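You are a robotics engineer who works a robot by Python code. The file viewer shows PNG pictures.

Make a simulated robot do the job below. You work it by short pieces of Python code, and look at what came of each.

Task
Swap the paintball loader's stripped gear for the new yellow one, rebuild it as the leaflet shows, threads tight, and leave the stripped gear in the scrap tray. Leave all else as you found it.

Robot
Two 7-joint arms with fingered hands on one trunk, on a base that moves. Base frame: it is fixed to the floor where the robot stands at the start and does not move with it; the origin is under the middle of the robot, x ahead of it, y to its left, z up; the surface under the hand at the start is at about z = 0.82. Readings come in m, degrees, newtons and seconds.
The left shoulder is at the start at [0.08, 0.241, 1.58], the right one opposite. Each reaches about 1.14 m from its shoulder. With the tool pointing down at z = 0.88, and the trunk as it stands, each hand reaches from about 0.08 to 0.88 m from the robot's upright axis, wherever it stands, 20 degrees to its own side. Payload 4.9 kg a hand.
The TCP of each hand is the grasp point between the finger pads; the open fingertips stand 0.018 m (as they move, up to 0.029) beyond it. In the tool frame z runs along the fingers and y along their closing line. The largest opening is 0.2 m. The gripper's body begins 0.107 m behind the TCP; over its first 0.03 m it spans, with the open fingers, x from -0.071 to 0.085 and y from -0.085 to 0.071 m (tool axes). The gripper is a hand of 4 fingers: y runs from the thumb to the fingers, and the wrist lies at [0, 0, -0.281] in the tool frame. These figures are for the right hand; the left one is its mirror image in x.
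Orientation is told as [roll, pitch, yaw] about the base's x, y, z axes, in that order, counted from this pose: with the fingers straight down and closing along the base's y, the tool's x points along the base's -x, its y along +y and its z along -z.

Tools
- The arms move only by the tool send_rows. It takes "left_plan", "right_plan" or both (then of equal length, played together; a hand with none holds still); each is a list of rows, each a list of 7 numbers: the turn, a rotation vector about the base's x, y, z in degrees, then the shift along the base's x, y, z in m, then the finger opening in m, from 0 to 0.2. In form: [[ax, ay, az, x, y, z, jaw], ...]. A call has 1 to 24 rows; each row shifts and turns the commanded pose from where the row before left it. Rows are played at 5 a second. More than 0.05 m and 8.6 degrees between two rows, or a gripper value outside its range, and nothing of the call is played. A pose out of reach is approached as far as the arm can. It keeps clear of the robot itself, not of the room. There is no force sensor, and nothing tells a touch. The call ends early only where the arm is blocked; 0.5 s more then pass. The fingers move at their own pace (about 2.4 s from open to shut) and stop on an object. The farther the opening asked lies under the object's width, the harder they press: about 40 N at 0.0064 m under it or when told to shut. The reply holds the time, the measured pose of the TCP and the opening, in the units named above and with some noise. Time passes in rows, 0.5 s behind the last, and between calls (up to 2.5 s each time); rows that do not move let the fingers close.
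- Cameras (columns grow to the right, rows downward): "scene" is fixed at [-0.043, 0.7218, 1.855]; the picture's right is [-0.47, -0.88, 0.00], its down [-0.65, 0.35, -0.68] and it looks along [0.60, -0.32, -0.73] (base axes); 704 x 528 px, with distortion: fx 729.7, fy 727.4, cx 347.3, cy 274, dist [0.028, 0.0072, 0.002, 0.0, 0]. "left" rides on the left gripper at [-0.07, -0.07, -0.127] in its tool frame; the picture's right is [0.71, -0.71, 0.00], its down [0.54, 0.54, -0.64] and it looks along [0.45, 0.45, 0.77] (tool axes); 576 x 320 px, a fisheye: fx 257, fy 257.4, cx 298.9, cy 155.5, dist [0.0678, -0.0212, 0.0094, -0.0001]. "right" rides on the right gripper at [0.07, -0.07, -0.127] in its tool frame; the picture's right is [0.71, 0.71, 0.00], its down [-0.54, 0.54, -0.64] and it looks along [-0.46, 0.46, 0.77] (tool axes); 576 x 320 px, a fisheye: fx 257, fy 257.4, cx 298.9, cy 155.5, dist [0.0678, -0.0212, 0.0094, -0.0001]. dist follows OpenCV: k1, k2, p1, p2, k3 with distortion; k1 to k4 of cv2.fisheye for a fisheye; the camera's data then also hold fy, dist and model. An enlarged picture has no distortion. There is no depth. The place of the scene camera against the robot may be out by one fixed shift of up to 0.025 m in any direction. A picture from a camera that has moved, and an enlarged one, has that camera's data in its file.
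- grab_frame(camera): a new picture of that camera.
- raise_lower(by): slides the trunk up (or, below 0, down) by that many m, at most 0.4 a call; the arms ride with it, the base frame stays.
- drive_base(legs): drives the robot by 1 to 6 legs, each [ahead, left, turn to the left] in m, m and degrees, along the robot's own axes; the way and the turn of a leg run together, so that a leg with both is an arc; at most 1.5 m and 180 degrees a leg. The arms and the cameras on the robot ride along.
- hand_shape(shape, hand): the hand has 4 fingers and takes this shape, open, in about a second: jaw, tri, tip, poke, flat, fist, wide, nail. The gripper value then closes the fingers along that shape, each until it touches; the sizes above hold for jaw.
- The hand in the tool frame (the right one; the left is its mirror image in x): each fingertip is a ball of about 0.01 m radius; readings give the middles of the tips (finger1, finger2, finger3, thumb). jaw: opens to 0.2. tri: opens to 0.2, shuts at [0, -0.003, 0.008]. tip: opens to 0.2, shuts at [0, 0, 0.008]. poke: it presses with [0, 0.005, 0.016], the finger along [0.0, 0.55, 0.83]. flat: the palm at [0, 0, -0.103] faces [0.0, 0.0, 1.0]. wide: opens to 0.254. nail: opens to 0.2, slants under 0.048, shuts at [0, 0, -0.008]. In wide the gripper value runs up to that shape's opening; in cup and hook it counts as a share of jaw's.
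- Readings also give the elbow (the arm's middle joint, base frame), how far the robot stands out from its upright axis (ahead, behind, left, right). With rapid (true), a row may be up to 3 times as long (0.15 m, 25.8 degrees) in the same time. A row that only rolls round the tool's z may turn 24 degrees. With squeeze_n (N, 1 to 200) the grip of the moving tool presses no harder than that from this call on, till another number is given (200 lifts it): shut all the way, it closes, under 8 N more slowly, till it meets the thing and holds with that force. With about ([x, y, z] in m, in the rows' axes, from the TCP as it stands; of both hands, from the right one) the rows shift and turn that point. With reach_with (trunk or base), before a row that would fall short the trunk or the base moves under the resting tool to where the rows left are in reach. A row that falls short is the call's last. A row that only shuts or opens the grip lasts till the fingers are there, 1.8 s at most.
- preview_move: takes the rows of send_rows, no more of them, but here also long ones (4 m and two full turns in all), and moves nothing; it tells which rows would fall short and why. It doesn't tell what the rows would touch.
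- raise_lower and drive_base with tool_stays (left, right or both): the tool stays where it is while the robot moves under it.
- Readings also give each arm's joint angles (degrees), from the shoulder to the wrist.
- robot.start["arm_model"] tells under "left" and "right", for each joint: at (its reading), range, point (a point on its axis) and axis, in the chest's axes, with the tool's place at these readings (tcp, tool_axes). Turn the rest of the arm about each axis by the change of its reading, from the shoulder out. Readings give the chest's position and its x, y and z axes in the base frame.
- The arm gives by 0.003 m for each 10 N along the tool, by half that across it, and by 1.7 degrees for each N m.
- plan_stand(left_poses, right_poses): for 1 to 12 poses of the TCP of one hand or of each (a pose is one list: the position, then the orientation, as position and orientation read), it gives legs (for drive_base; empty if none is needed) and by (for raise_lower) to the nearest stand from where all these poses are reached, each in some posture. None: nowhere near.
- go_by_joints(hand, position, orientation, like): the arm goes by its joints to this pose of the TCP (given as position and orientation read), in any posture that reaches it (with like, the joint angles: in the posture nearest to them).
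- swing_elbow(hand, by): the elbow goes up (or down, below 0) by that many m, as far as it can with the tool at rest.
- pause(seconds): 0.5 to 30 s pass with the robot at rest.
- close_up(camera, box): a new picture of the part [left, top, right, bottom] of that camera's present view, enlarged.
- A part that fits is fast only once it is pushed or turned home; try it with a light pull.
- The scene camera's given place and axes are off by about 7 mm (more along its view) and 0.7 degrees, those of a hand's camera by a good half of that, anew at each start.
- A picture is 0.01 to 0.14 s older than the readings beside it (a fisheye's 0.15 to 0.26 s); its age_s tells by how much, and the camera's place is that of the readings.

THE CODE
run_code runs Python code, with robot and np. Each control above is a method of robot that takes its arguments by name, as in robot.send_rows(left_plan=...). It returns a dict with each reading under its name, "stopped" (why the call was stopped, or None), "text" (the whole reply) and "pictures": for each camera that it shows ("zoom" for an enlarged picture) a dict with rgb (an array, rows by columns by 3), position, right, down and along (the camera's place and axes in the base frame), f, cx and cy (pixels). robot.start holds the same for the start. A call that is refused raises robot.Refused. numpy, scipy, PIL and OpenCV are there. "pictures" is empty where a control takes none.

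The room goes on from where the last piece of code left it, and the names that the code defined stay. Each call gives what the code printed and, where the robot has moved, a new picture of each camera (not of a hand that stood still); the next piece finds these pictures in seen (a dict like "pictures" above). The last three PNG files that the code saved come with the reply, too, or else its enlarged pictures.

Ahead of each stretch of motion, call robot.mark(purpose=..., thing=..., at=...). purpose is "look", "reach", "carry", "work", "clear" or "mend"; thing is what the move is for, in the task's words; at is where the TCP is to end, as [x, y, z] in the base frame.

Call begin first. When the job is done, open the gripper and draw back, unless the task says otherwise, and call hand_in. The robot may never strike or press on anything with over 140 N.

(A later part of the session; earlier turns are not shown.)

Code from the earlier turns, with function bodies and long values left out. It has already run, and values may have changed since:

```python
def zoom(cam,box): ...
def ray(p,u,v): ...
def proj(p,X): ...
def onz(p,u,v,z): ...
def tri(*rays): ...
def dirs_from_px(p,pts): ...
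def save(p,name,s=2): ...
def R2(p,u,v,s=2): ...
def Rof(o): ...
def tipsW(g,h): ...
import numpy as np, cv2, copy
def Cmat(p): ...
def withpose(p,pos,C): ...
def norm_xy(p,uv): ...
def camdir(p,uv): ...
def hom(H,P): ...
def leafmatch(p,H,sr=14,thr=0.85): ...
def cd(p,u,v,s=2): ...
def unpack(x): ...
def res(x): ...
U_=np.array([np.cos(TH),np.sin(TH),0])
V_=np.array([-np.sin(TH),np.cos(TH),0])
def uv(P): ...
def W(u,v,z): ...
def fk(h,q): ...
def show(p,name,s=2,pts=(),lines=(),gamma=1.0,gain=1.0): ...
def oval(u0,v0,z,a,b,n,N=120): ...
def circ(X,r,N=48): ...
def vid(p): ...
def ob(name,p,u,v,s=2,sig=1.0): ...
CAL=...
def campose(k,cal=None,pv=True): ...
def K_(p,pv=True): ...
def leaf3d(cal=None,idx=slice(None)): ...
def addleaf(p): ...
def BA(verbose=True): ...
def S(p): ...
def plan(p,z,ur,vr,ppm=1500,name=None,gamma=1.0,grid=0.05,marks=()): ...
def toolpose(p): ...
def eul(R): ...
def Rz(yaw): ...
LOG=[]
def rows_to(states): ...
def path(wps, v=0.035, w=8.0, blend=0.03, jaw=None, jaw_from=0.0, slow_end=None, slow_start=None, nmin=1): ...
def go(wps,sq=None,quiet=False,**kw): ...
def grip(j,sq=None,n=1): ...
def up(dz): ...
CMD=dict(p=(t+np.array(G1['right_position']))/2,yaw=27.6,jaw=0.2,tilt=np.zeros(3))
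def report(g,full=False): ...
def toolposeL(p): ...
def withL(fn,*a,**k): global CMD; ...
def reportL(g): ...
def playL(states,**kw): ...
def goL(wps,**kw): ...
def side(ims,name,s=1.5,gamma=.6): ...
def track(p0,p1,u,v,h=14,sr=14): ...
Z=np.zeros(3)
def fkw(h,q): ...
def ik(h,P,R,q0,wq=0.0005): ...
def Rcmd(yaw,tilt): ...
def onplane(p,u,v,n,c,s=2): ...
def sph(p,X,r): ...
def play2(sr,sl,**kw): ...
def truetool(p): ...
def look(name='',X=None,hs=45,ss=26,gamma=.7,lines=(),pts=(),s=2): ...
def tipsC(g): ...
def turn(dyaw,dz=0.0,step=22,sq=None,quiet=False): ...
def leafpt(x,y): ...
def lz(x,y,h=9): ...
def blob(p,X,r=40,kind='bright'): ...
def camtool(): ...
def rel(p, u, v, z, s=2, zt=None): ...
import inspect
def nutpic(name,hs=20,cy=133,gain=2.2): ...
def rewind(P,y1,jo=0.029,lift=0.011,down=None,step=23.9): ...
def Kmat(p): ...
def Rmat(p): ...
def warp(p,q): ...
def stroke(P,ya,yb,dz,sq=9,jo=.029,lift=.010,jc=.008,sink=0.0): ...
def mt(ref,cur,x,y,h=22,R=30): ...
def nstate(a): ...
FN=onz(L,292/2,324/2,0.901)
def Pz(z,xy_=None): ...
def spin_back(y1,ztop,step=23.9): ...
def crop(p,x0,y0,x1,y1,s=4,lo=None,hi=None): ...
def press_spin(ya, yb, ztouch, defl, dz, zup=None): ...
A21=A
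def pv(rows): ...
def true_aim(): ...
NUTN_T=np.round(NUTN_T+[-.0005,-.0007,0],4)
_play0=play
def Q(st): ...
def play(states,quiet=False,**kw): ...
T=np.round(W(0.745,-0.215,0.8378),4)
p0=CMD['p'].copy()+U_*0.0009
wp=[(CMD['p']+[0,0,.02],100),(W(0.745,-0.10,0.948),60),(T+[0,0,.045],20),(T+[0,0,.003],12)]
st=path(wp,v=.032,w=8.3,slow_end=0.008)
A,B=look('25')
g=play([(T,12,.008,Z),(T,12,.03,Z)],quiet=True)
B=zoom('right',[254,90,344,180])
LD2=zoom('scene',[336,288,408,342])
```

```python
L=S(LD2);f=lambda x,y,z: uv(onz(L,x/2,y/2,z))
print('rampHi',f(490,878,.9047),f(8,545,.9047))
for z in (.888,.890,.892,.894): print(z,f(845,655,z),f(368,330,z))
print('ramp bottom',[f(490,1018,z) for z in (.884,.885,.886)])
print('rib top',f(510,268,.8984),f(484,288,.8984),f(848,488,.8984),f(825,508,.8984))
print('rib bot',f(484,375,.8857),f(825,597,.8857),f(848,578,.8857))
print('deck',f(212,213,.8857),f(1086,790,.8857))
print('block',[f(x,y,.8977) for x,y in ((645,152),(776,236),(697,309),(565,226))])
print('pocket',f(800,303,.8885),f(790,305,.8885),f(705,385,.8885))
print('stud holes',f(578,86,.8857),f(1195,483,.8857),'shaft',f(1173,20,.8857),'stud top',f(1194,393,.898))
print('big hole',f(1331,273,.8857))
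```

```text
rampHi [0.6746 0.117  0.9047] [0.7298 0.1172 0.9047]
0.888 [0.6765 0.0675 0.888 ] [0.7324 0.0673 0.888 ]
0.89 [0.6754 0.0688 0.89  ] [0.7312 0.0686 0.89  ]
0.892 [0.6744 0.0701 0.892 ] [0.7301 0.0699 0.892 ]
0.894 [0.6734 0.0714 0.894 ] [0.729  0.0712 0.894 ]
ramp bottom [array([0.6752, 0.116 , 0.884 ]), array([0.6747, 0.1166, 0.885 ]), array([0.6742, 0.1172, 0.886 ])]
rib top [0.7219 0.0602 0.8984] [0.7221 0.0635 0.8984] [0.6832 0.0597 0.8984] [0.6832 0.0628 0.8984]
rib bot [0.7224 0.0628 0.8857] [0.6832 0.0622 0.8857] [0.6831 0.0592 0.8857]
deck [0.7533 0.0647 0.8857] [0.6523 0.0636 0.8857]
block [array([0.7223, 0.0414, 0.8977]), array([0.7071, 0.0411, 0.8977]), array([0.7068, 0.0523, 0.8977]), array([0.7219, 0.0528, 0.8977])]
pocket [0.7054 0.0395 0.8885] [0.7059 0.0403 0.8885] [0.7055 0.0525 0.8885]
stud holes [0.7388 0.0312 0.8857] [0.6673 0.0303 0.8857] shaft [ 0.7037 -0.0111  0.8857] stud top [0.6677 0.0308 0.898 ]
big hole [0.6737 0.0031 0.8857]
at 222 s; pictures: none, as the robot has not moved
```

```python
for i in range(26,35): c,gg=LOG[i];print(i,c['jaw'],gg['right_shape'],gg['right_opening'],gg['right_fingertips'])
RIB=W(0.7026,0.0608,0.907);print(RIB)
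def pvw(wps):
    st=path(wps,v=.2,w=40);r=robot.preview_move(right_plan=rows_to(st));return len(st),r['text'][:260]
up_=CMD['p']+[0,0,.1]
for y in (-250.3,-70.3,109.7):
    print(y,pvw([(up_,12),(RIB+[0,0,.04],y),(RIB,y)]))
```

```text
26 0.034 jaw 0.0324 [[0.0268, -0.0001, 0.0087], [0.0002, 0.0271, 0.0075], [-0.0259, -0.0004, 0.0081], [0.0003, -0.0254, 0.0082]]
27 0.04 tip 0.0709 [[0.1462, -0.0007, -0.0131], [-0.0005, 0.0402, 0.0091], [-0.1461, -0.0006, -0.0133], [-0.0005, -0.0519, 0.008]]
28 0.038 tip 0.0365 [[0.1433, 0.0003, -0.0114], [0.0002, 0.0275, 0.0071], [-0.1463, 0.0006, -0.0126], [-0.0003, -0.029, 0.0086]]
29 0.005 tip 0.0122 [[0.1303, -0.0007, 0.0003], [0.0003, 0.018, 0.0086], [-0.1301, -0.0003, -0.0003], [0.0, -0.0167, 0.0094]]
30 0.005 tip 0.011 [[0.1156, -0.0005, 0.0055], [-0.0009, 0.0184, 0.0083], [-0.1147, -0.0004, 0.0057], [0.0, -0.0167, 0.0094]]
31 0.005 tip 0.0098 [[0.1144, -0.0001, 0.006], [-0.0004, 0.0184, 0.0107], [-0.1147, -0.0004, 0.0057], [0.0, -0.0167, 0.0094]]
32 0.005 tip 0.0107 [[0.1144, -0.0001, 0.006], [-0.0004, 0.0184, 0.0107], [-0.1147, -0.0004, 0.0057], [0.0001, -0.0183, 0.0094]]
33 0.038 tip 0.0412 [[0.1447, 0.0002, -0.0129], [0.0007, 0.0276, 0.0081], [-0.1444, 0.0001, -0.0124], [0.0002, -0.03, 0.008]]
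34 0.036 jaw 0.0426 [[0.0258, -0.0002, 0.0068], [-0.0004, 0.0247, 0.0066], [-0.025, -0.0003, 0.0067], [0.0005, -0.0336, 0.0075]]
[0.641  0.2941 0.907 ]
-250.3 (8, 'every row is in reach\nright fingertips at the last pose, as now bent (base frame): [[0.65, 0.271, 0.899], [0.615, 0.284, 0.899], [0.633, 0.317, 0.899], [0.665, 0.303, 0.899]]')
-70.3 (4, 'every row is in reach\nright fingertips at the last pose, as now bent (base frame): [[0.632, 0.318, 0.899], [0.667, 0.304, 0.899], [0.649, 0.272, 0.899], [0.618, 0.286, 0.899]]')
109.7 (4, 'every row is in reach\nright fingertips at the last pose, as now bent (base frame): [[0.65, 0.271, 0.899], [0.615, 0.285, 0.899], [0.633, 0.317, 0.899], [0.664, 0.303, 0.899]]')
at 222 s; pictures: scene
```

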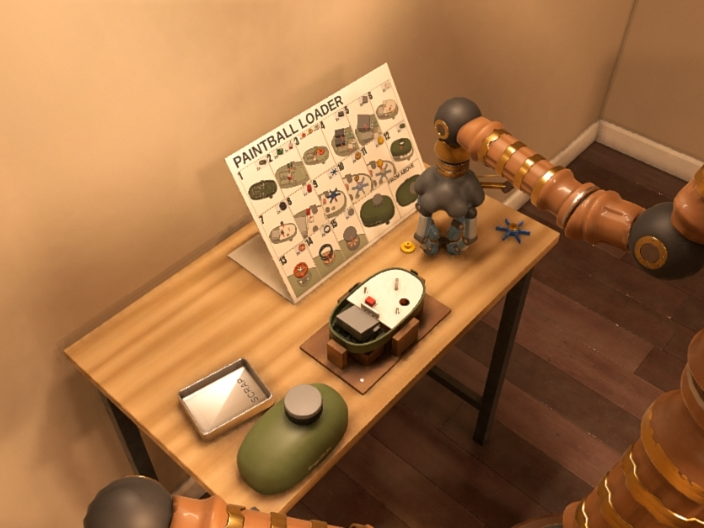

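```python
robot.mark(purpose='reach',thing='deck',at=[float(x) for x in RIB])
g=play(path([(T+[0,0,.05],18),(W(0.72,-0.13,0.96),50)],v=.035,w=8.3),quiet=True)
g=robot.hand_shape(shape='tip',hand='right');CMD['jaw']=0.2
st=path([(W(0.705,0.03,0.965),100),(RIB+[0,0,.045],109.7),(RIB+[0,0,.02],109.7)],v=.022,w=7,slow_end=.008,jaw=0.046,jaw_from=0)
print(len(st));g=play(st,quiet=True,squeeze_n=15);report(g)
A,B=look('27',X=W(0.7026,0.05,0.895),ss=32,hs=55)
```

```text
12
t 227.3 stop None | cmd [0.641  0.2941 0.927 ] yaw 109.7 | read-cmd [0.3 1.2 1.2] ori [-0.4, 0.2, 110.0] open 0.0493 | cam-cmd [0.3 0.9 2.5] [ -0.26   0.23 110.14]
   q [-43.6, 12.7, 27.9, 92.7, -6.4, -103.5, -157.6] tips [[0.141, 0.0001, -0.0078], [0.0004, 0.0249, 0.0052], [-0.1443, 0.0008, -0.011], [-0.0004, -0.0303, 0.0054]]
at 227 s; pictures: scene, right, s27.png, h27.png
```

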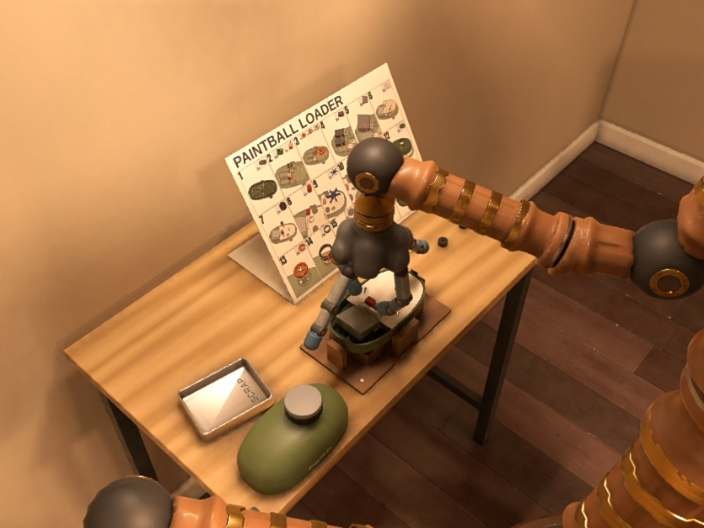

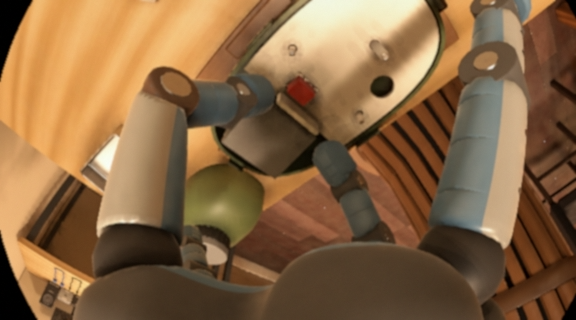

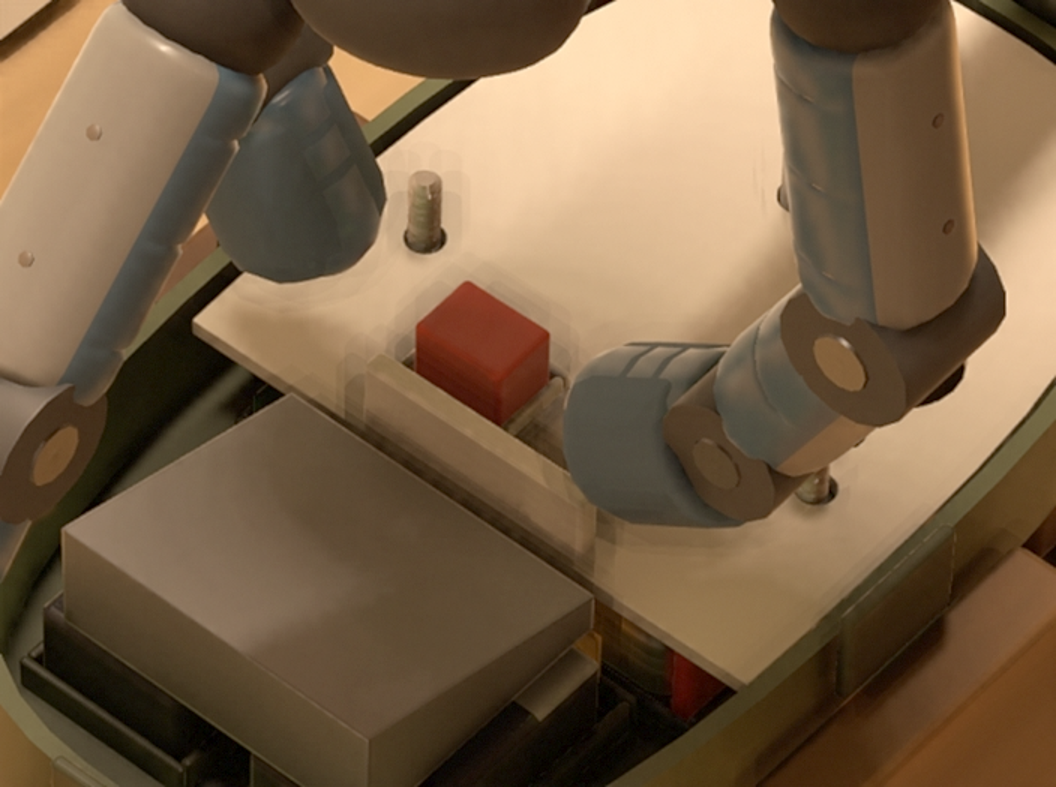

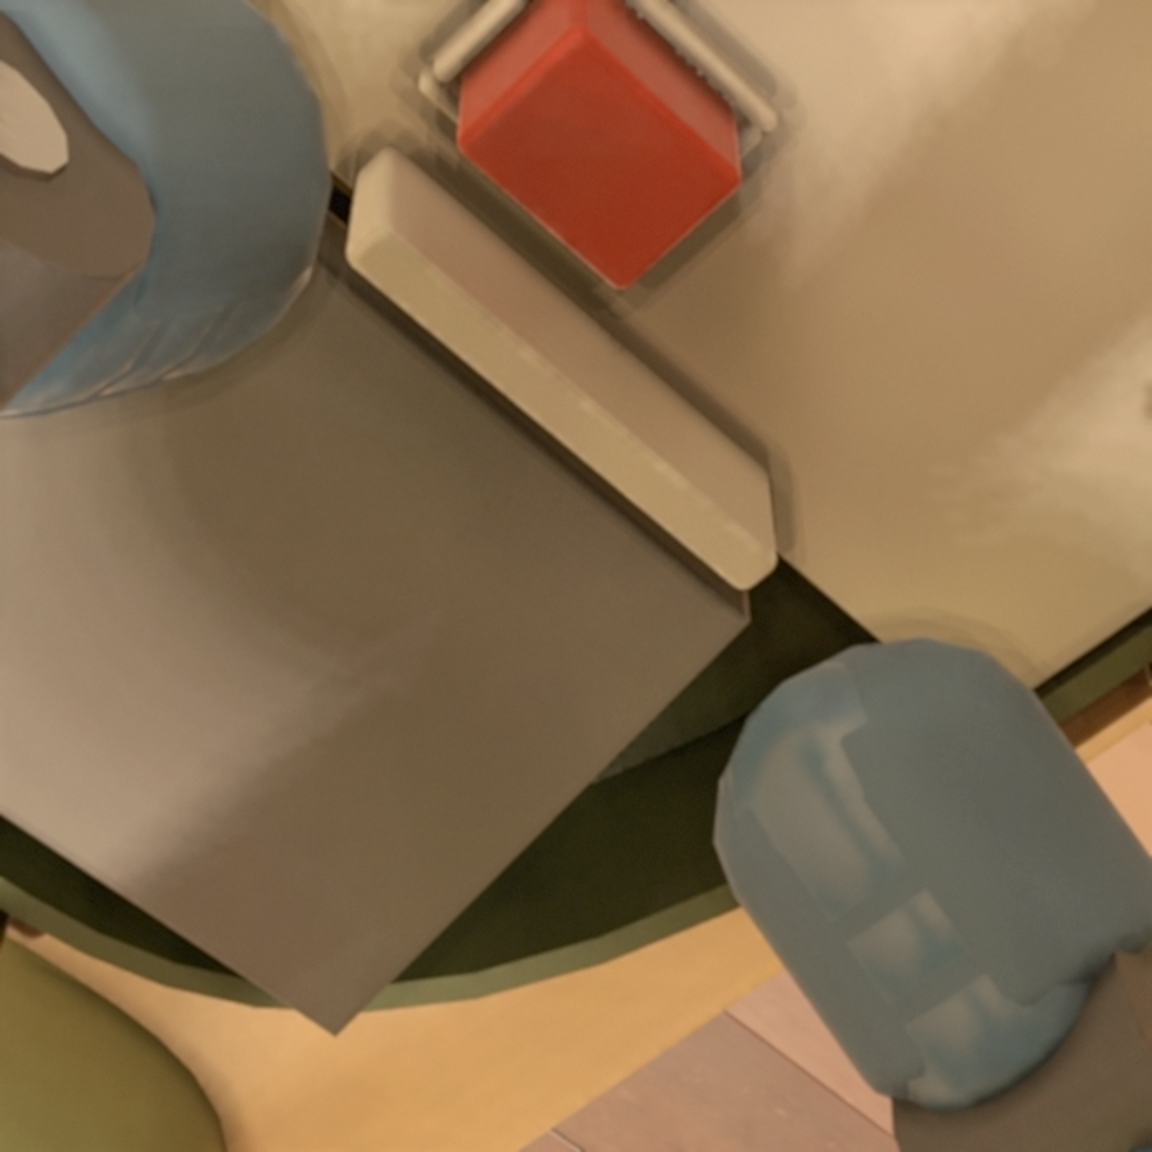

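```python
def tuv(d): return np.array([d@U_,d@V_])*1000
try: V_
except NameError: V_=np.array([-U_[1],U_[0],0])
a=rel(B,368,250,.8984);b=rel(B,760,574,.8984);print(tuv(a),tuv(b),tuv((a+b)/2),np.degrees(np.arctan2(*tuv(a-b)[::-1])))
DK0=zoom('right',[270,10,410,150]);show(K_(DK0),'h28.png',s=1.5,gamma=.8)
```

```text
[18.6806  2.2124] [-19.542    1.4084] [-0.4307  1.8104] 1.2051363799435446
at 227 s; pictures: h28.png
```

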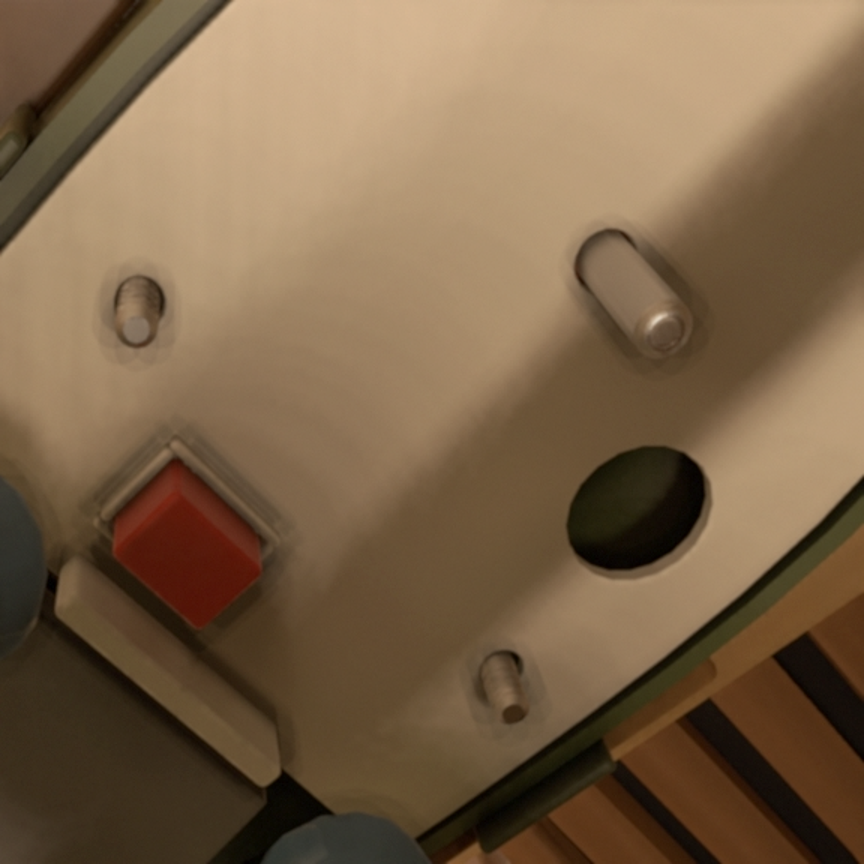

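```python
RIB=np.round(W(0.7024,0.0614,0.9075),4)
g=play([(RIB+[0,0,.010],110,.046,Z),(RIB+[0,0,.004],110,.046,Z),(RIB+[0,0,.001],110,.046,Z)],quiet=True);report(g)
A,B=look('29',X=W(0.7026,0.05,0.895),ss=32,hs=55)
```

```text
t 228.3 stop None | cmd [0.6406 0.2946 0.9085] yaw 110.0 | read-cmd [ 1.2 -0.4  0.2] ori [-0.1, 0.3, 110.6] open 0.0457 | cam-cmd [0.2 0.6 2.1] [ -0.14   0.35 110.58]
   q [-43.4, 12.4, 27.5, 90.4, -6.2, -101.2, -157.7] tips [[0.1449, 0.0, -0.0118], [0.0, 0.0318, 0.0083], [-0.1451, 0.0001, -0.0128], [-0.0004, -0.0335, 0.0075]]
at 228 s; pictures: scene, right, s29.png, h29.png
```

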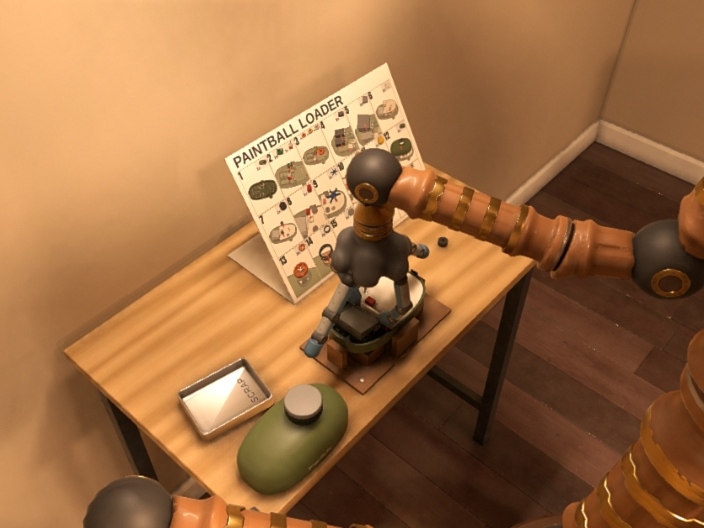

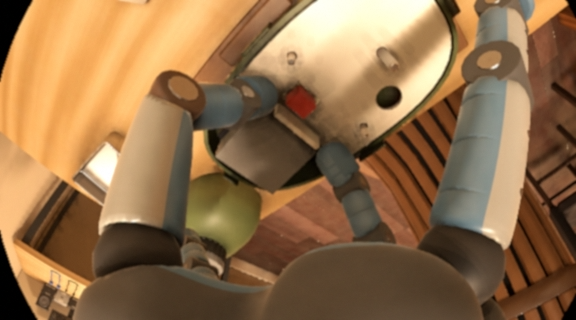

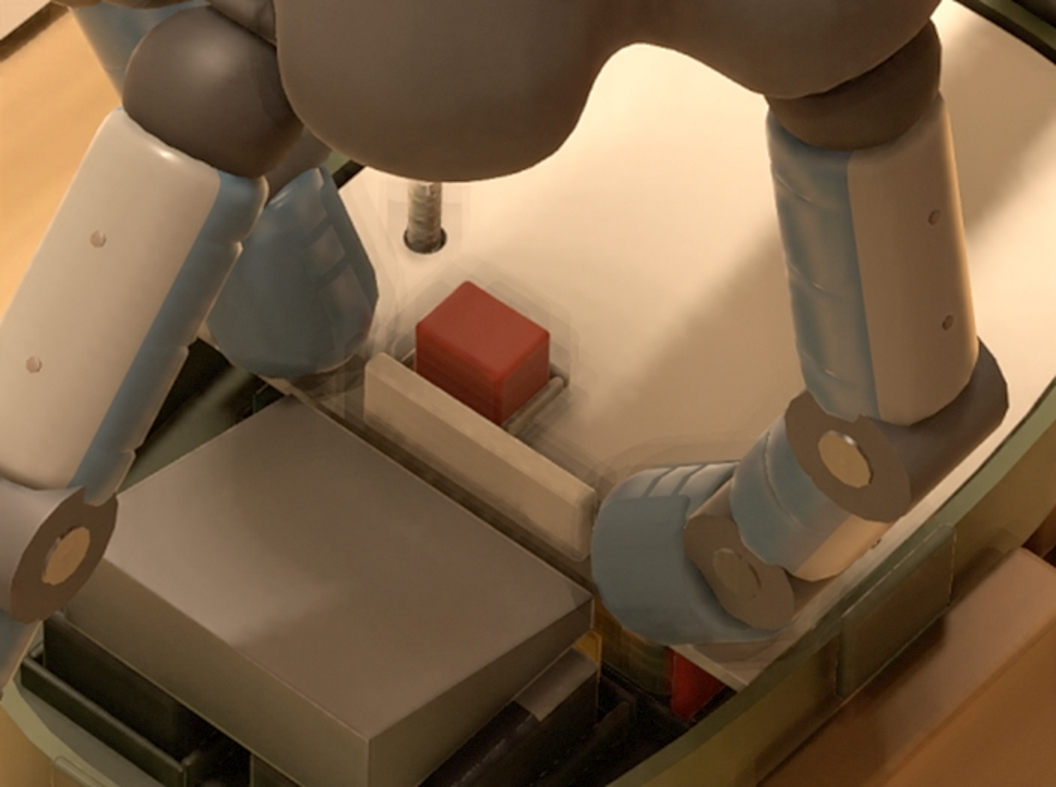

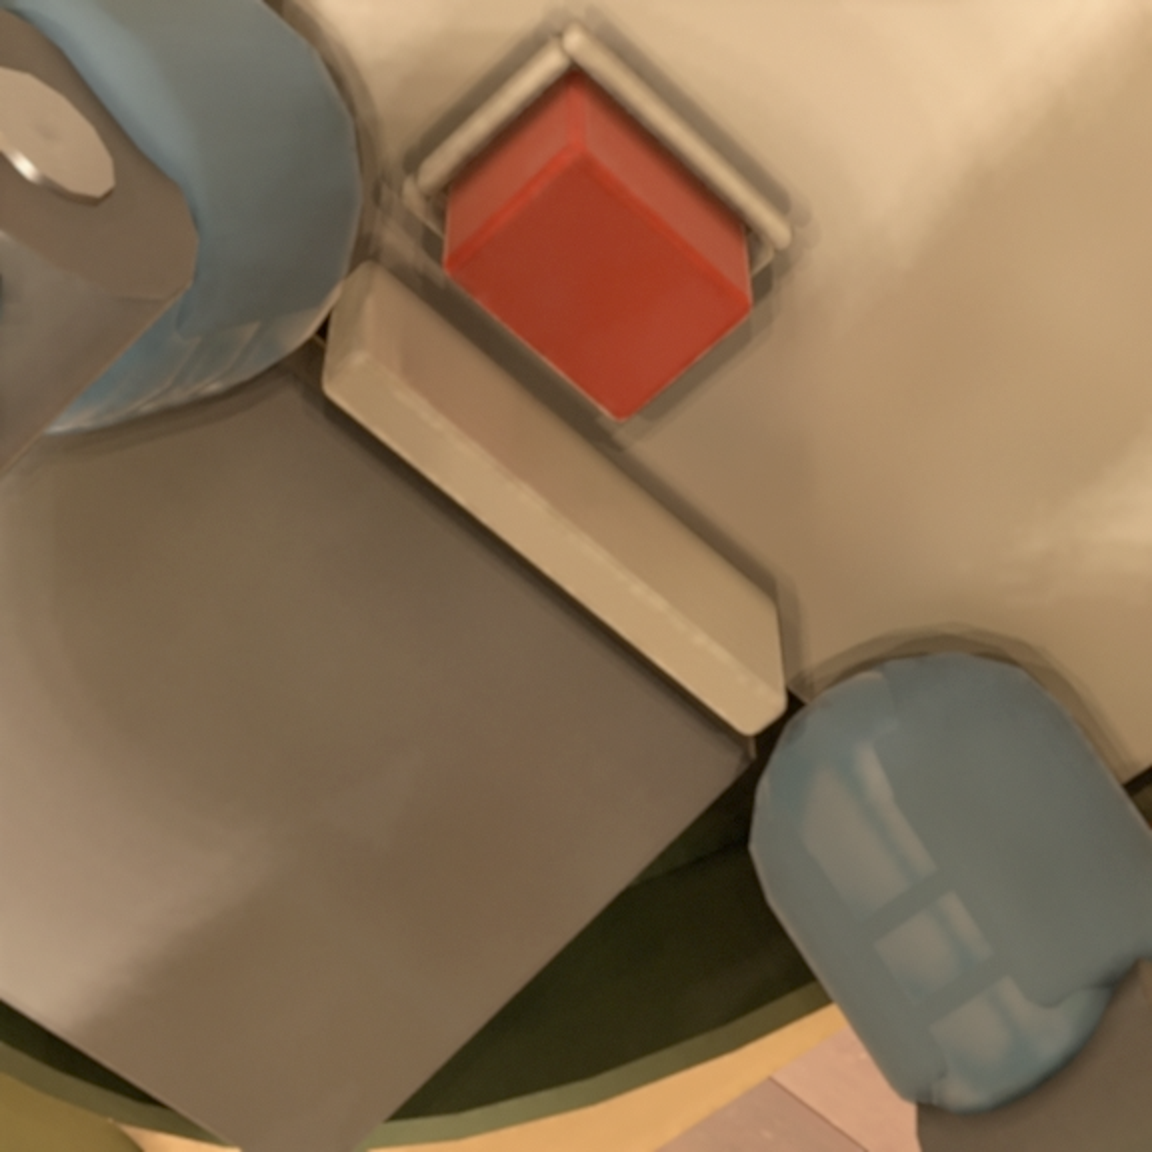

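```python
a=rel(B,343,372,.8984);b=rel(B,768,722,.8984);print(tuv(a),tuv(b),tuv((a+b)/2))
X1=tri(*[None]) if False else None
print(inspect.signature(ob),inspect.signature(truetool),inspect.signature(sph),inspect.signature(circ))
# fingertip balls as the readings give them, drawn in both views
R=Rcmd(CMD['yaw']+.4,Z);t=CMD['p']+[0,0,-.0025+.0003]
balls=[t+R@np.array(x) for x in (g['right_fingertips'][1],g['right_fingertips'][3])]
print([uv(x) for x in balls])
def ring(p,X,r):
    d=X-np.array(p['position']);d/=np.linalg.norm(d);e=np.cross(d,[0,0,1]);e/=np.linalg.norm(e);f=np.cross(d,e);a=np.linspace(0,2*np.pi,60)[:,None];return X+r*(np.cos(a)*e+np.sin(a)*f)
show(S(A),'s29.png',s=1.5,gamma=.7,lines=[ring(S(A),x,.01) for x in balls],pts=[W(.6832,.0612,.8984),W(.722,.0618,.8984)])
```

```text
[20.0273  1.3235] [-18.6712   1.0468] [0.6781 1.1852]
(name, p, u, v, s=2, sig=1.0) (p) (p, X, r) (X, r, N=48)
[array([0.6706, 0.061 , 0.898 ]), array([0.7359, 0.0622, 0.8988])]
at 228 s; pictures: s29.png
```

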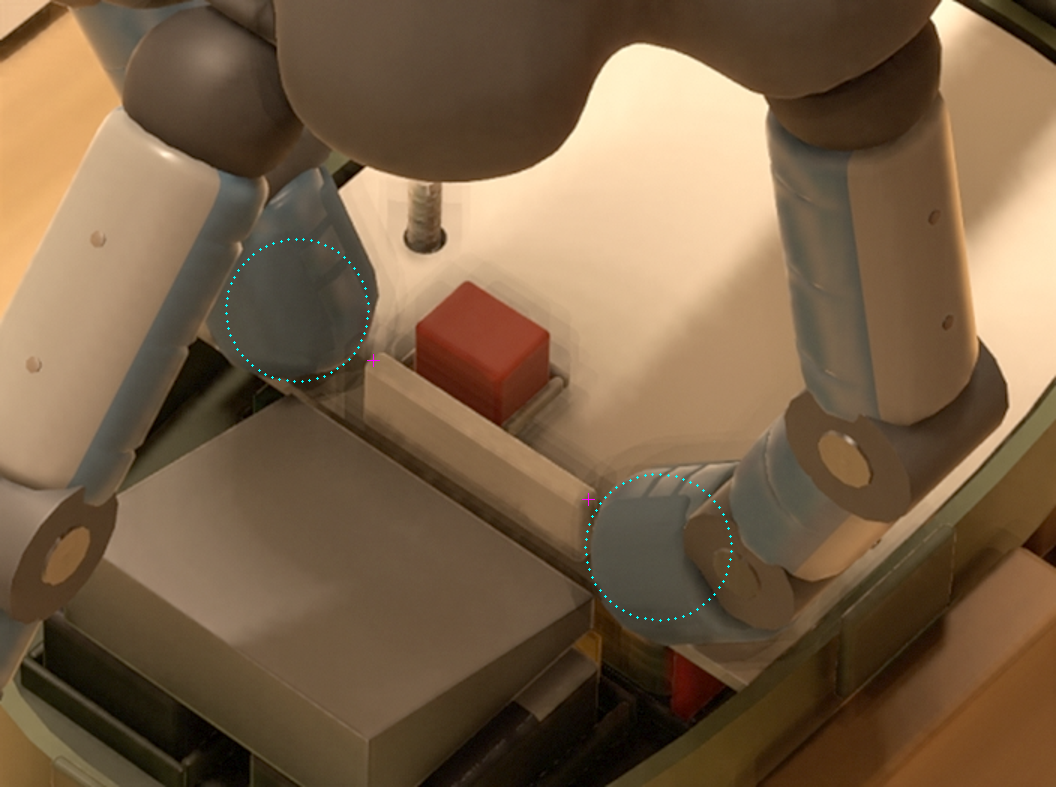

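```python
RIB=np.round(W(0.7028,0.0619,0.9067),4)
g=play([(RIB,110,.046,Z),(RIB,110,.028,Z)],quiet=True,squeeze_n=16);report(g)
A,B=look('30',X=W(0.7026,0.05,0.895),ss=32,hs=55)
DK1=zoom('right',[270,10,410,150])
```

```text
t 229.4 stop None | cmd [0.6408 0.2952 0.9067] yaw 110.0 | read-cmd [ 0.2 -0.3  1. ] ori [-0.1, 0.3, 110.6] open 0.0380 | cam-cmd [ 1.8 -0.1  1.8] [ -0.28   0.32 110.64]
   q [-43.3, 12.5, 27.5, 90.0, -6.2, -100.8, -157.7] tips [[0.1388, 0.0003, -0.0075], [0.0005, 0.026, 0.0069], [-0.1412, 0.0011, -0.0096], [-0.0003, -0.0263, 0.0069]]
at 229 s; pictures: scene, right, s30.png, h30.png
```

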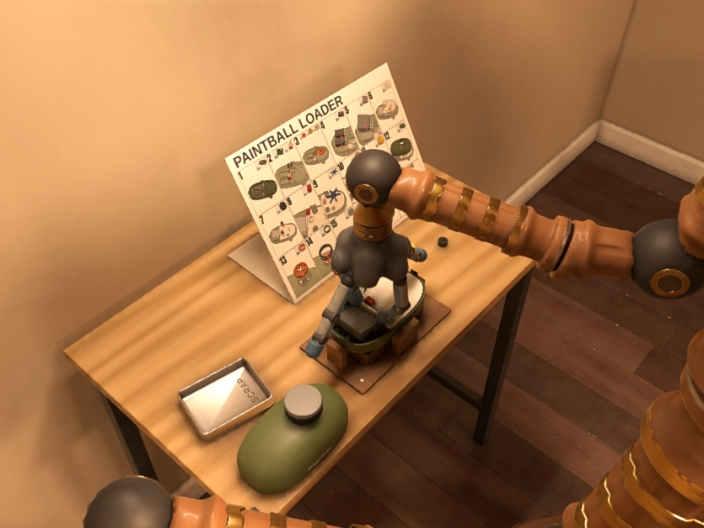

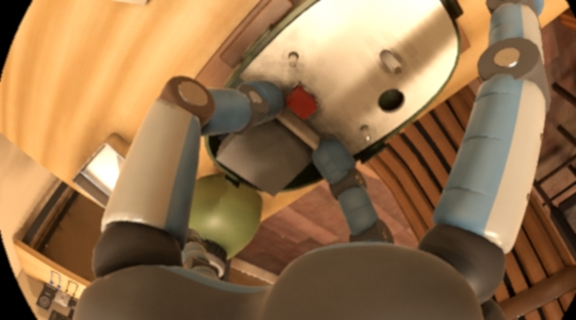

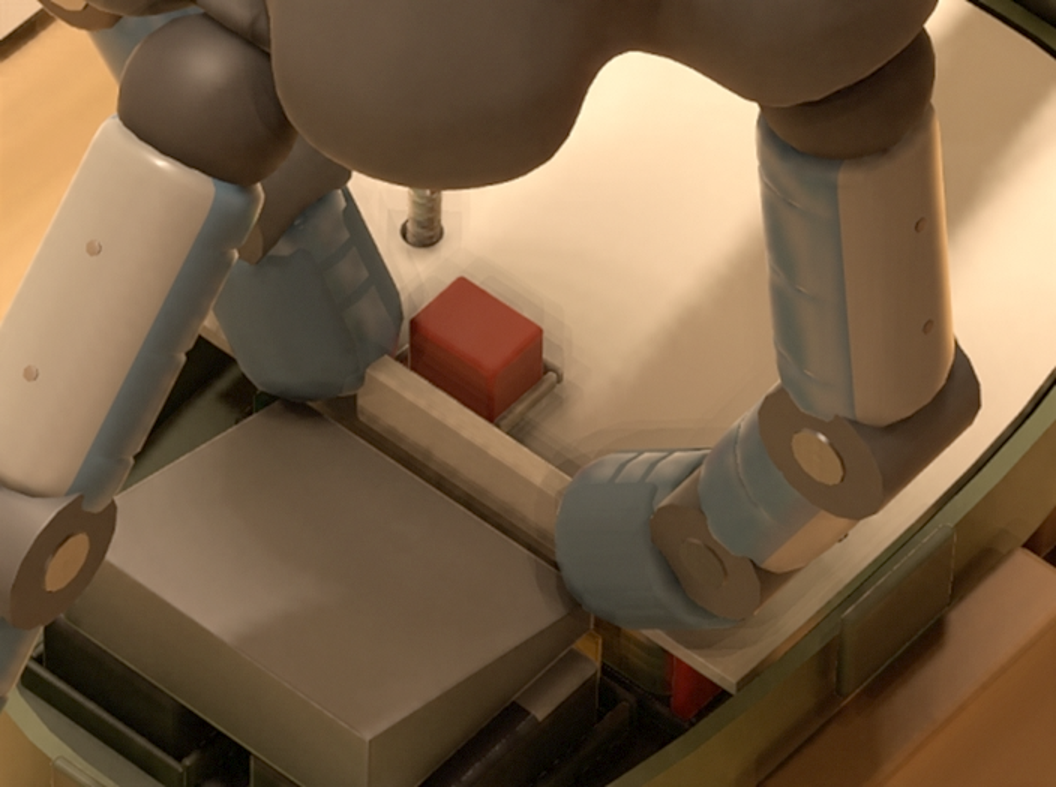

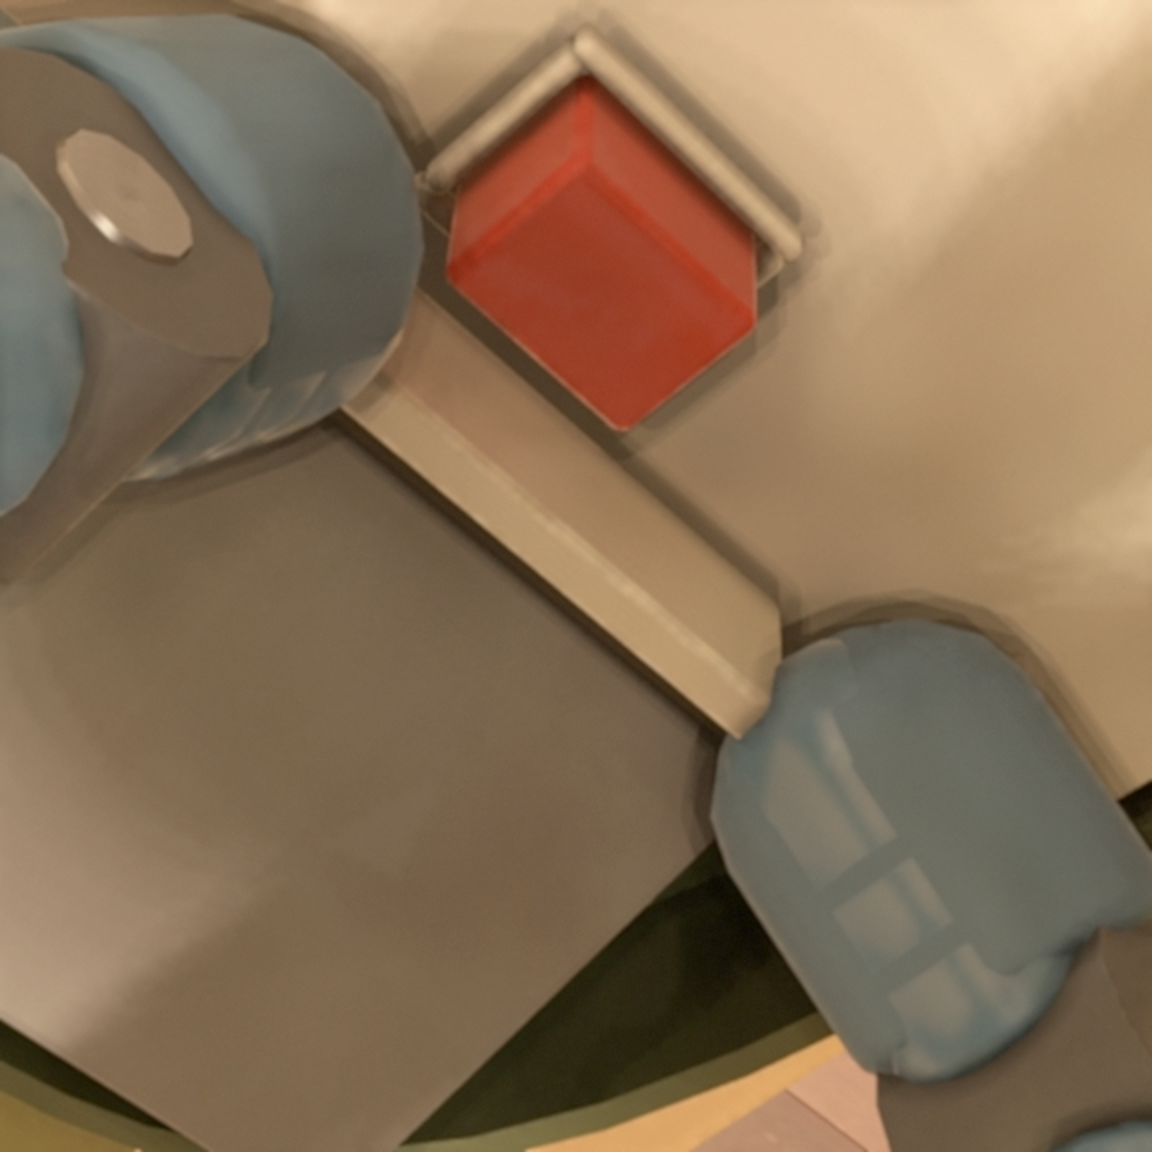

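```python
robot.mark(purpose='carry',thing='deck',at=[float(x) for x in RIB+[0,0,.008]])
g=play([(RIB+[0,0,.004],110,.028,Z),(RIB+[0,0,.008],110,.028,Z)],quiet=True);report(g)
DK2=zoom('right',[270,10,410,150]);show(K_(DK1),'h31a.png',s=1.5,gamma=.8);show(K_(DK2),'h31.png',s=1.5,gamma=.8)
A=zoom('scene',[340,258,440,333]);show(S(A),'s31.png',s=1.5,gamma=.8)
```

```text
t 230.1 stop None | cmd [0.6408 0.2952 0.9147] yaw 110.0 | read-cmd [-0.6 -1.3  1. ] ori [-0.2, 0.2, 110.5] open 0.0374 | cam-cmd [ 1.4 -0.4  0.5] [ -0.35   0.3  110.59]
   q [-43.2, 12.6, 27.4, 91.0, -6.2, -101.8, -157.7] tips [[0.1274, 0.0005, 0.0012], [0.0005, 0.026, 0.0069], [-0.1258, -0.0008, 0.0027], [-0.0003, -0.0263, 0.0069]]
at 230 s; pictures: scene, right, h31a.png, h31.png, s31.png
```

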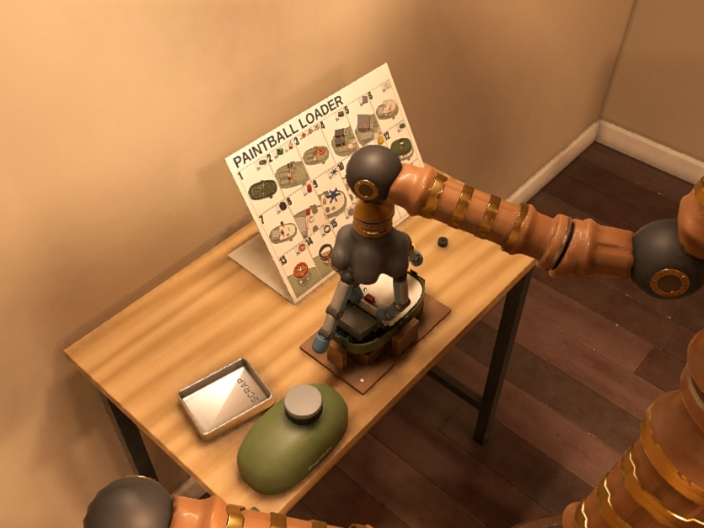

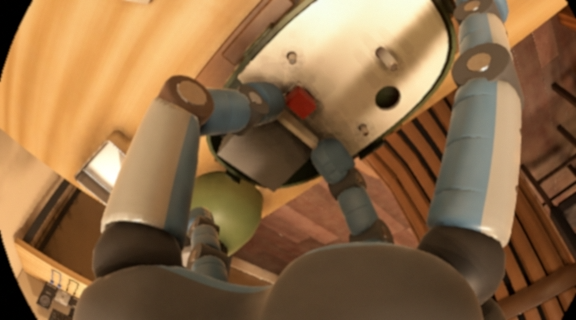

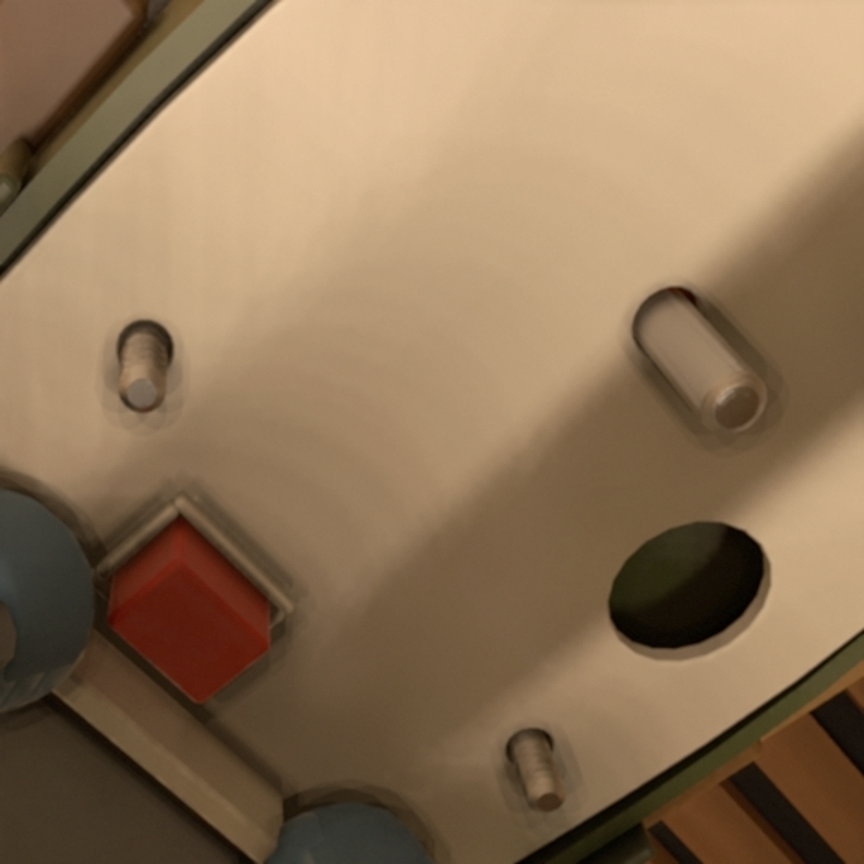

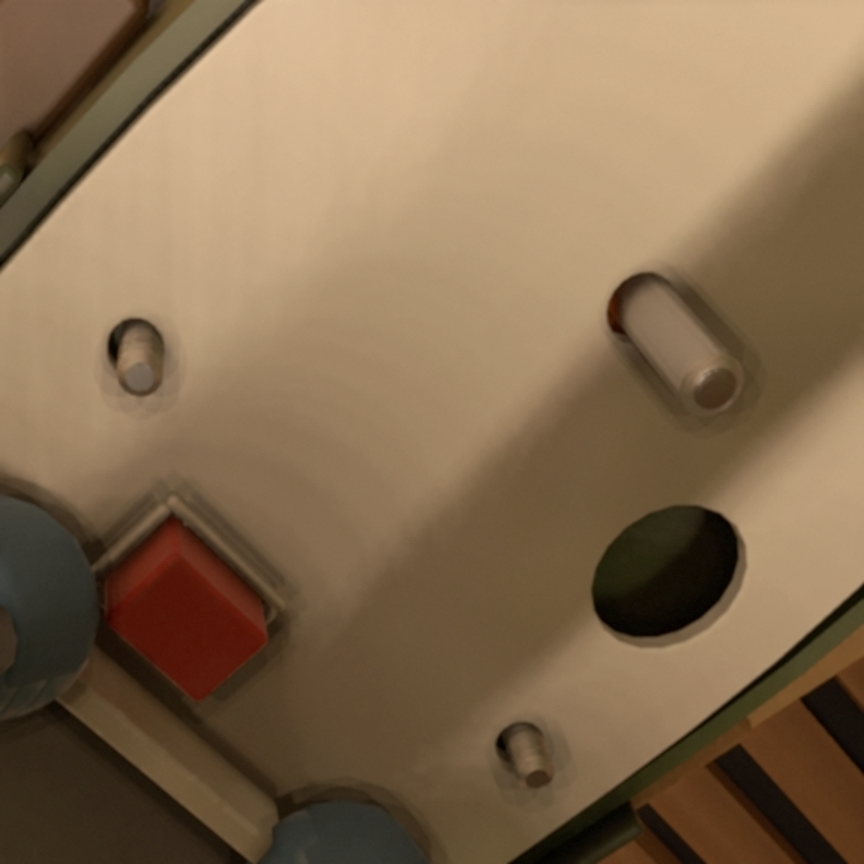

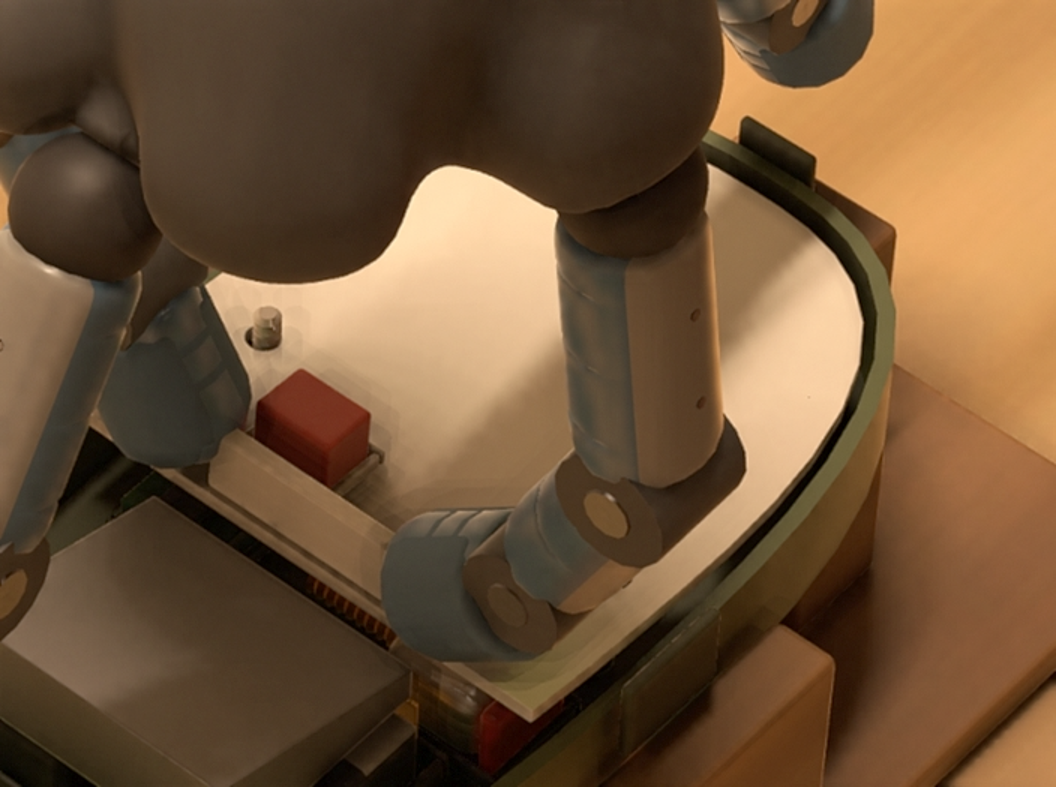

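```python
robot.mark(purpose='mend',thing='deck',at=[float(x) for x in RIB+[0,0,.008]])
p=RIB+[0,0,.008]
g=play([(p,110,.02,Z),(p+V_*.0004,110,.02,-3.5*U_),(p+V_*.0008,110,.02,-7*U_)],quiet=True,squeeze_n=26);report(g)
DK3=zoom('right',[270,10,410,150]);show(K_(DK3),'h32.png',s=1.5,gamma=.8)
A=zoom('scene',[340,258,440,333]);show(S(A),'s32.png',s=1.5,gamma=.8)
```

```text
t 231.2 stop None | cmd [0.6405 0.296  0.9147] yaw 110.0 | read-cmd [ 0.  -0.4  0.7] ori [0.0, 6.8, 110.6] open 0.0379 | cam-cmd [ 0.4 -0.1  1.5] [  0.09   6.79 110.53]
   q [-46.0, 15.0, 28.4, 87.8, -13.6, -103.5, -157.1] tips [[0.1211, 0.0, 0.005], [-0.0001, 0.0266, 0.0076], [-0.1244, -0.0002, 0.0039], [0.0002, -0.0262, 0.0062]]
at 231 s; pictures: scene, right, h32.png, s32.png
```

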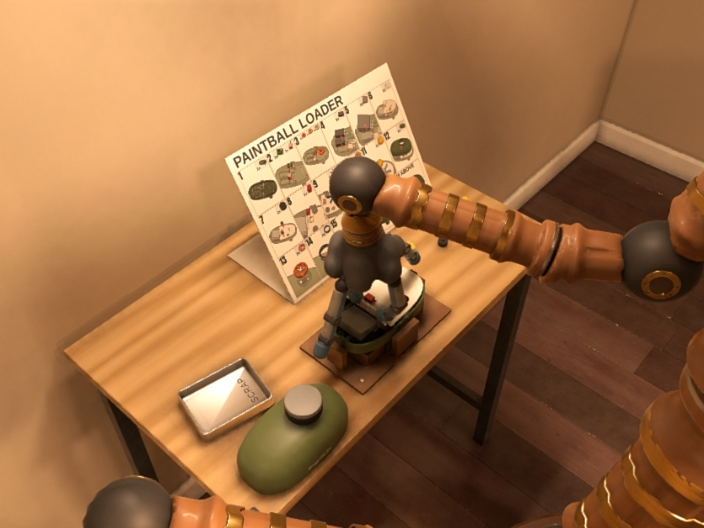

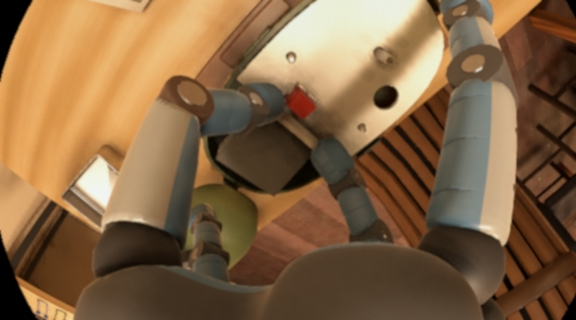

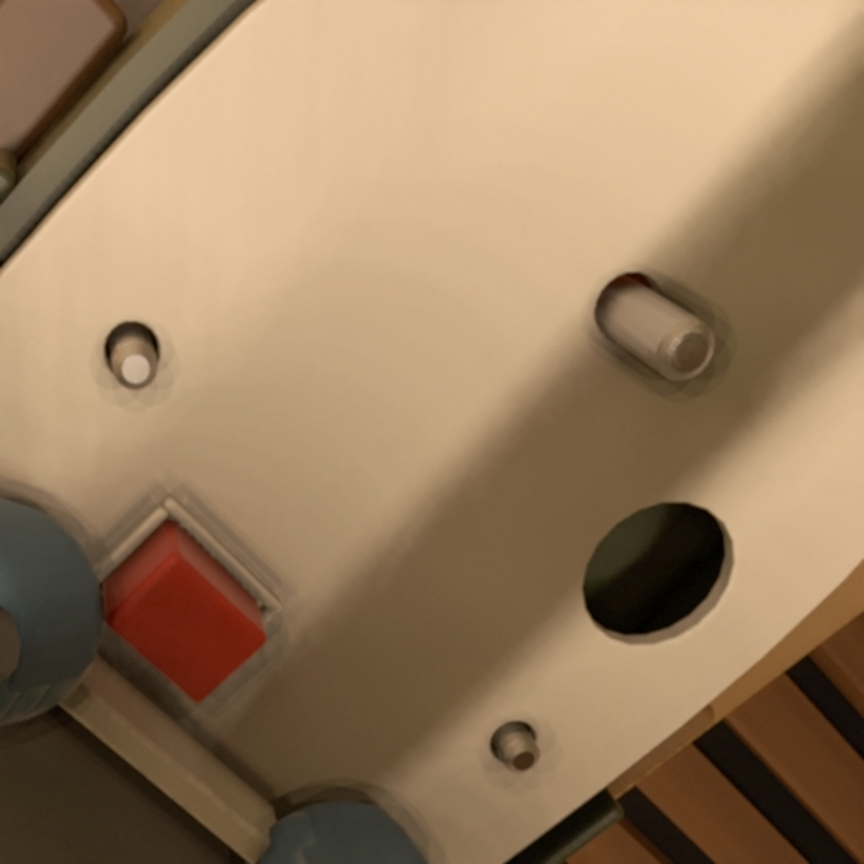

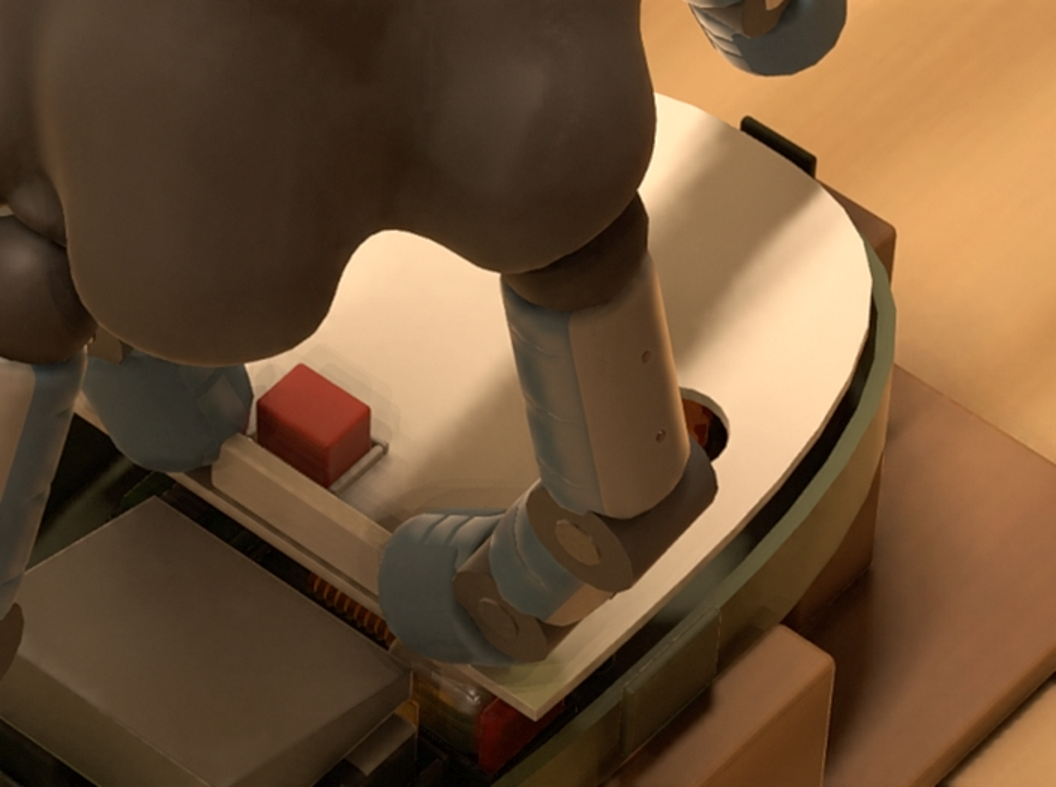

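```python
g=robot.pause(seconds=1.0);print(g['time_s'],g['right_fingertips'])
DK4=zoom('right',[270,10,410,150])
print(mt(DK3,DK4,660,572,h=60),mt(DK3,DK4,185,610,h=50),mt(DK2,DK3,668,575,h=60),mt(DK1,DK2,690,590,h=60))
A2=zoom('scene',[340,258,440,333]);print(mt(A,A2,850,290,h=25),mt(A,A2,535,710,h=16))
```

```text
232.2 [[0.1211, 0.0, 0.005], [-0.0001, 0.0266, 0.0076], [-0.1244, -0.0002, 0.0039], [0.0002, -0.0262, 0.0062]]
[-1.7541  0.4666  0.999 ] [-0.3398  0.2379  0.9957] [-11.6694  -3.0723   0.987 ] [-22.36   -14.2839   0.9779]
[3.2081 4.2579 0.9955] [2.9256 1.6831 0.9962]
at 232 s; pictures: scene, 539_zoom.png, 540_zoom.png
```

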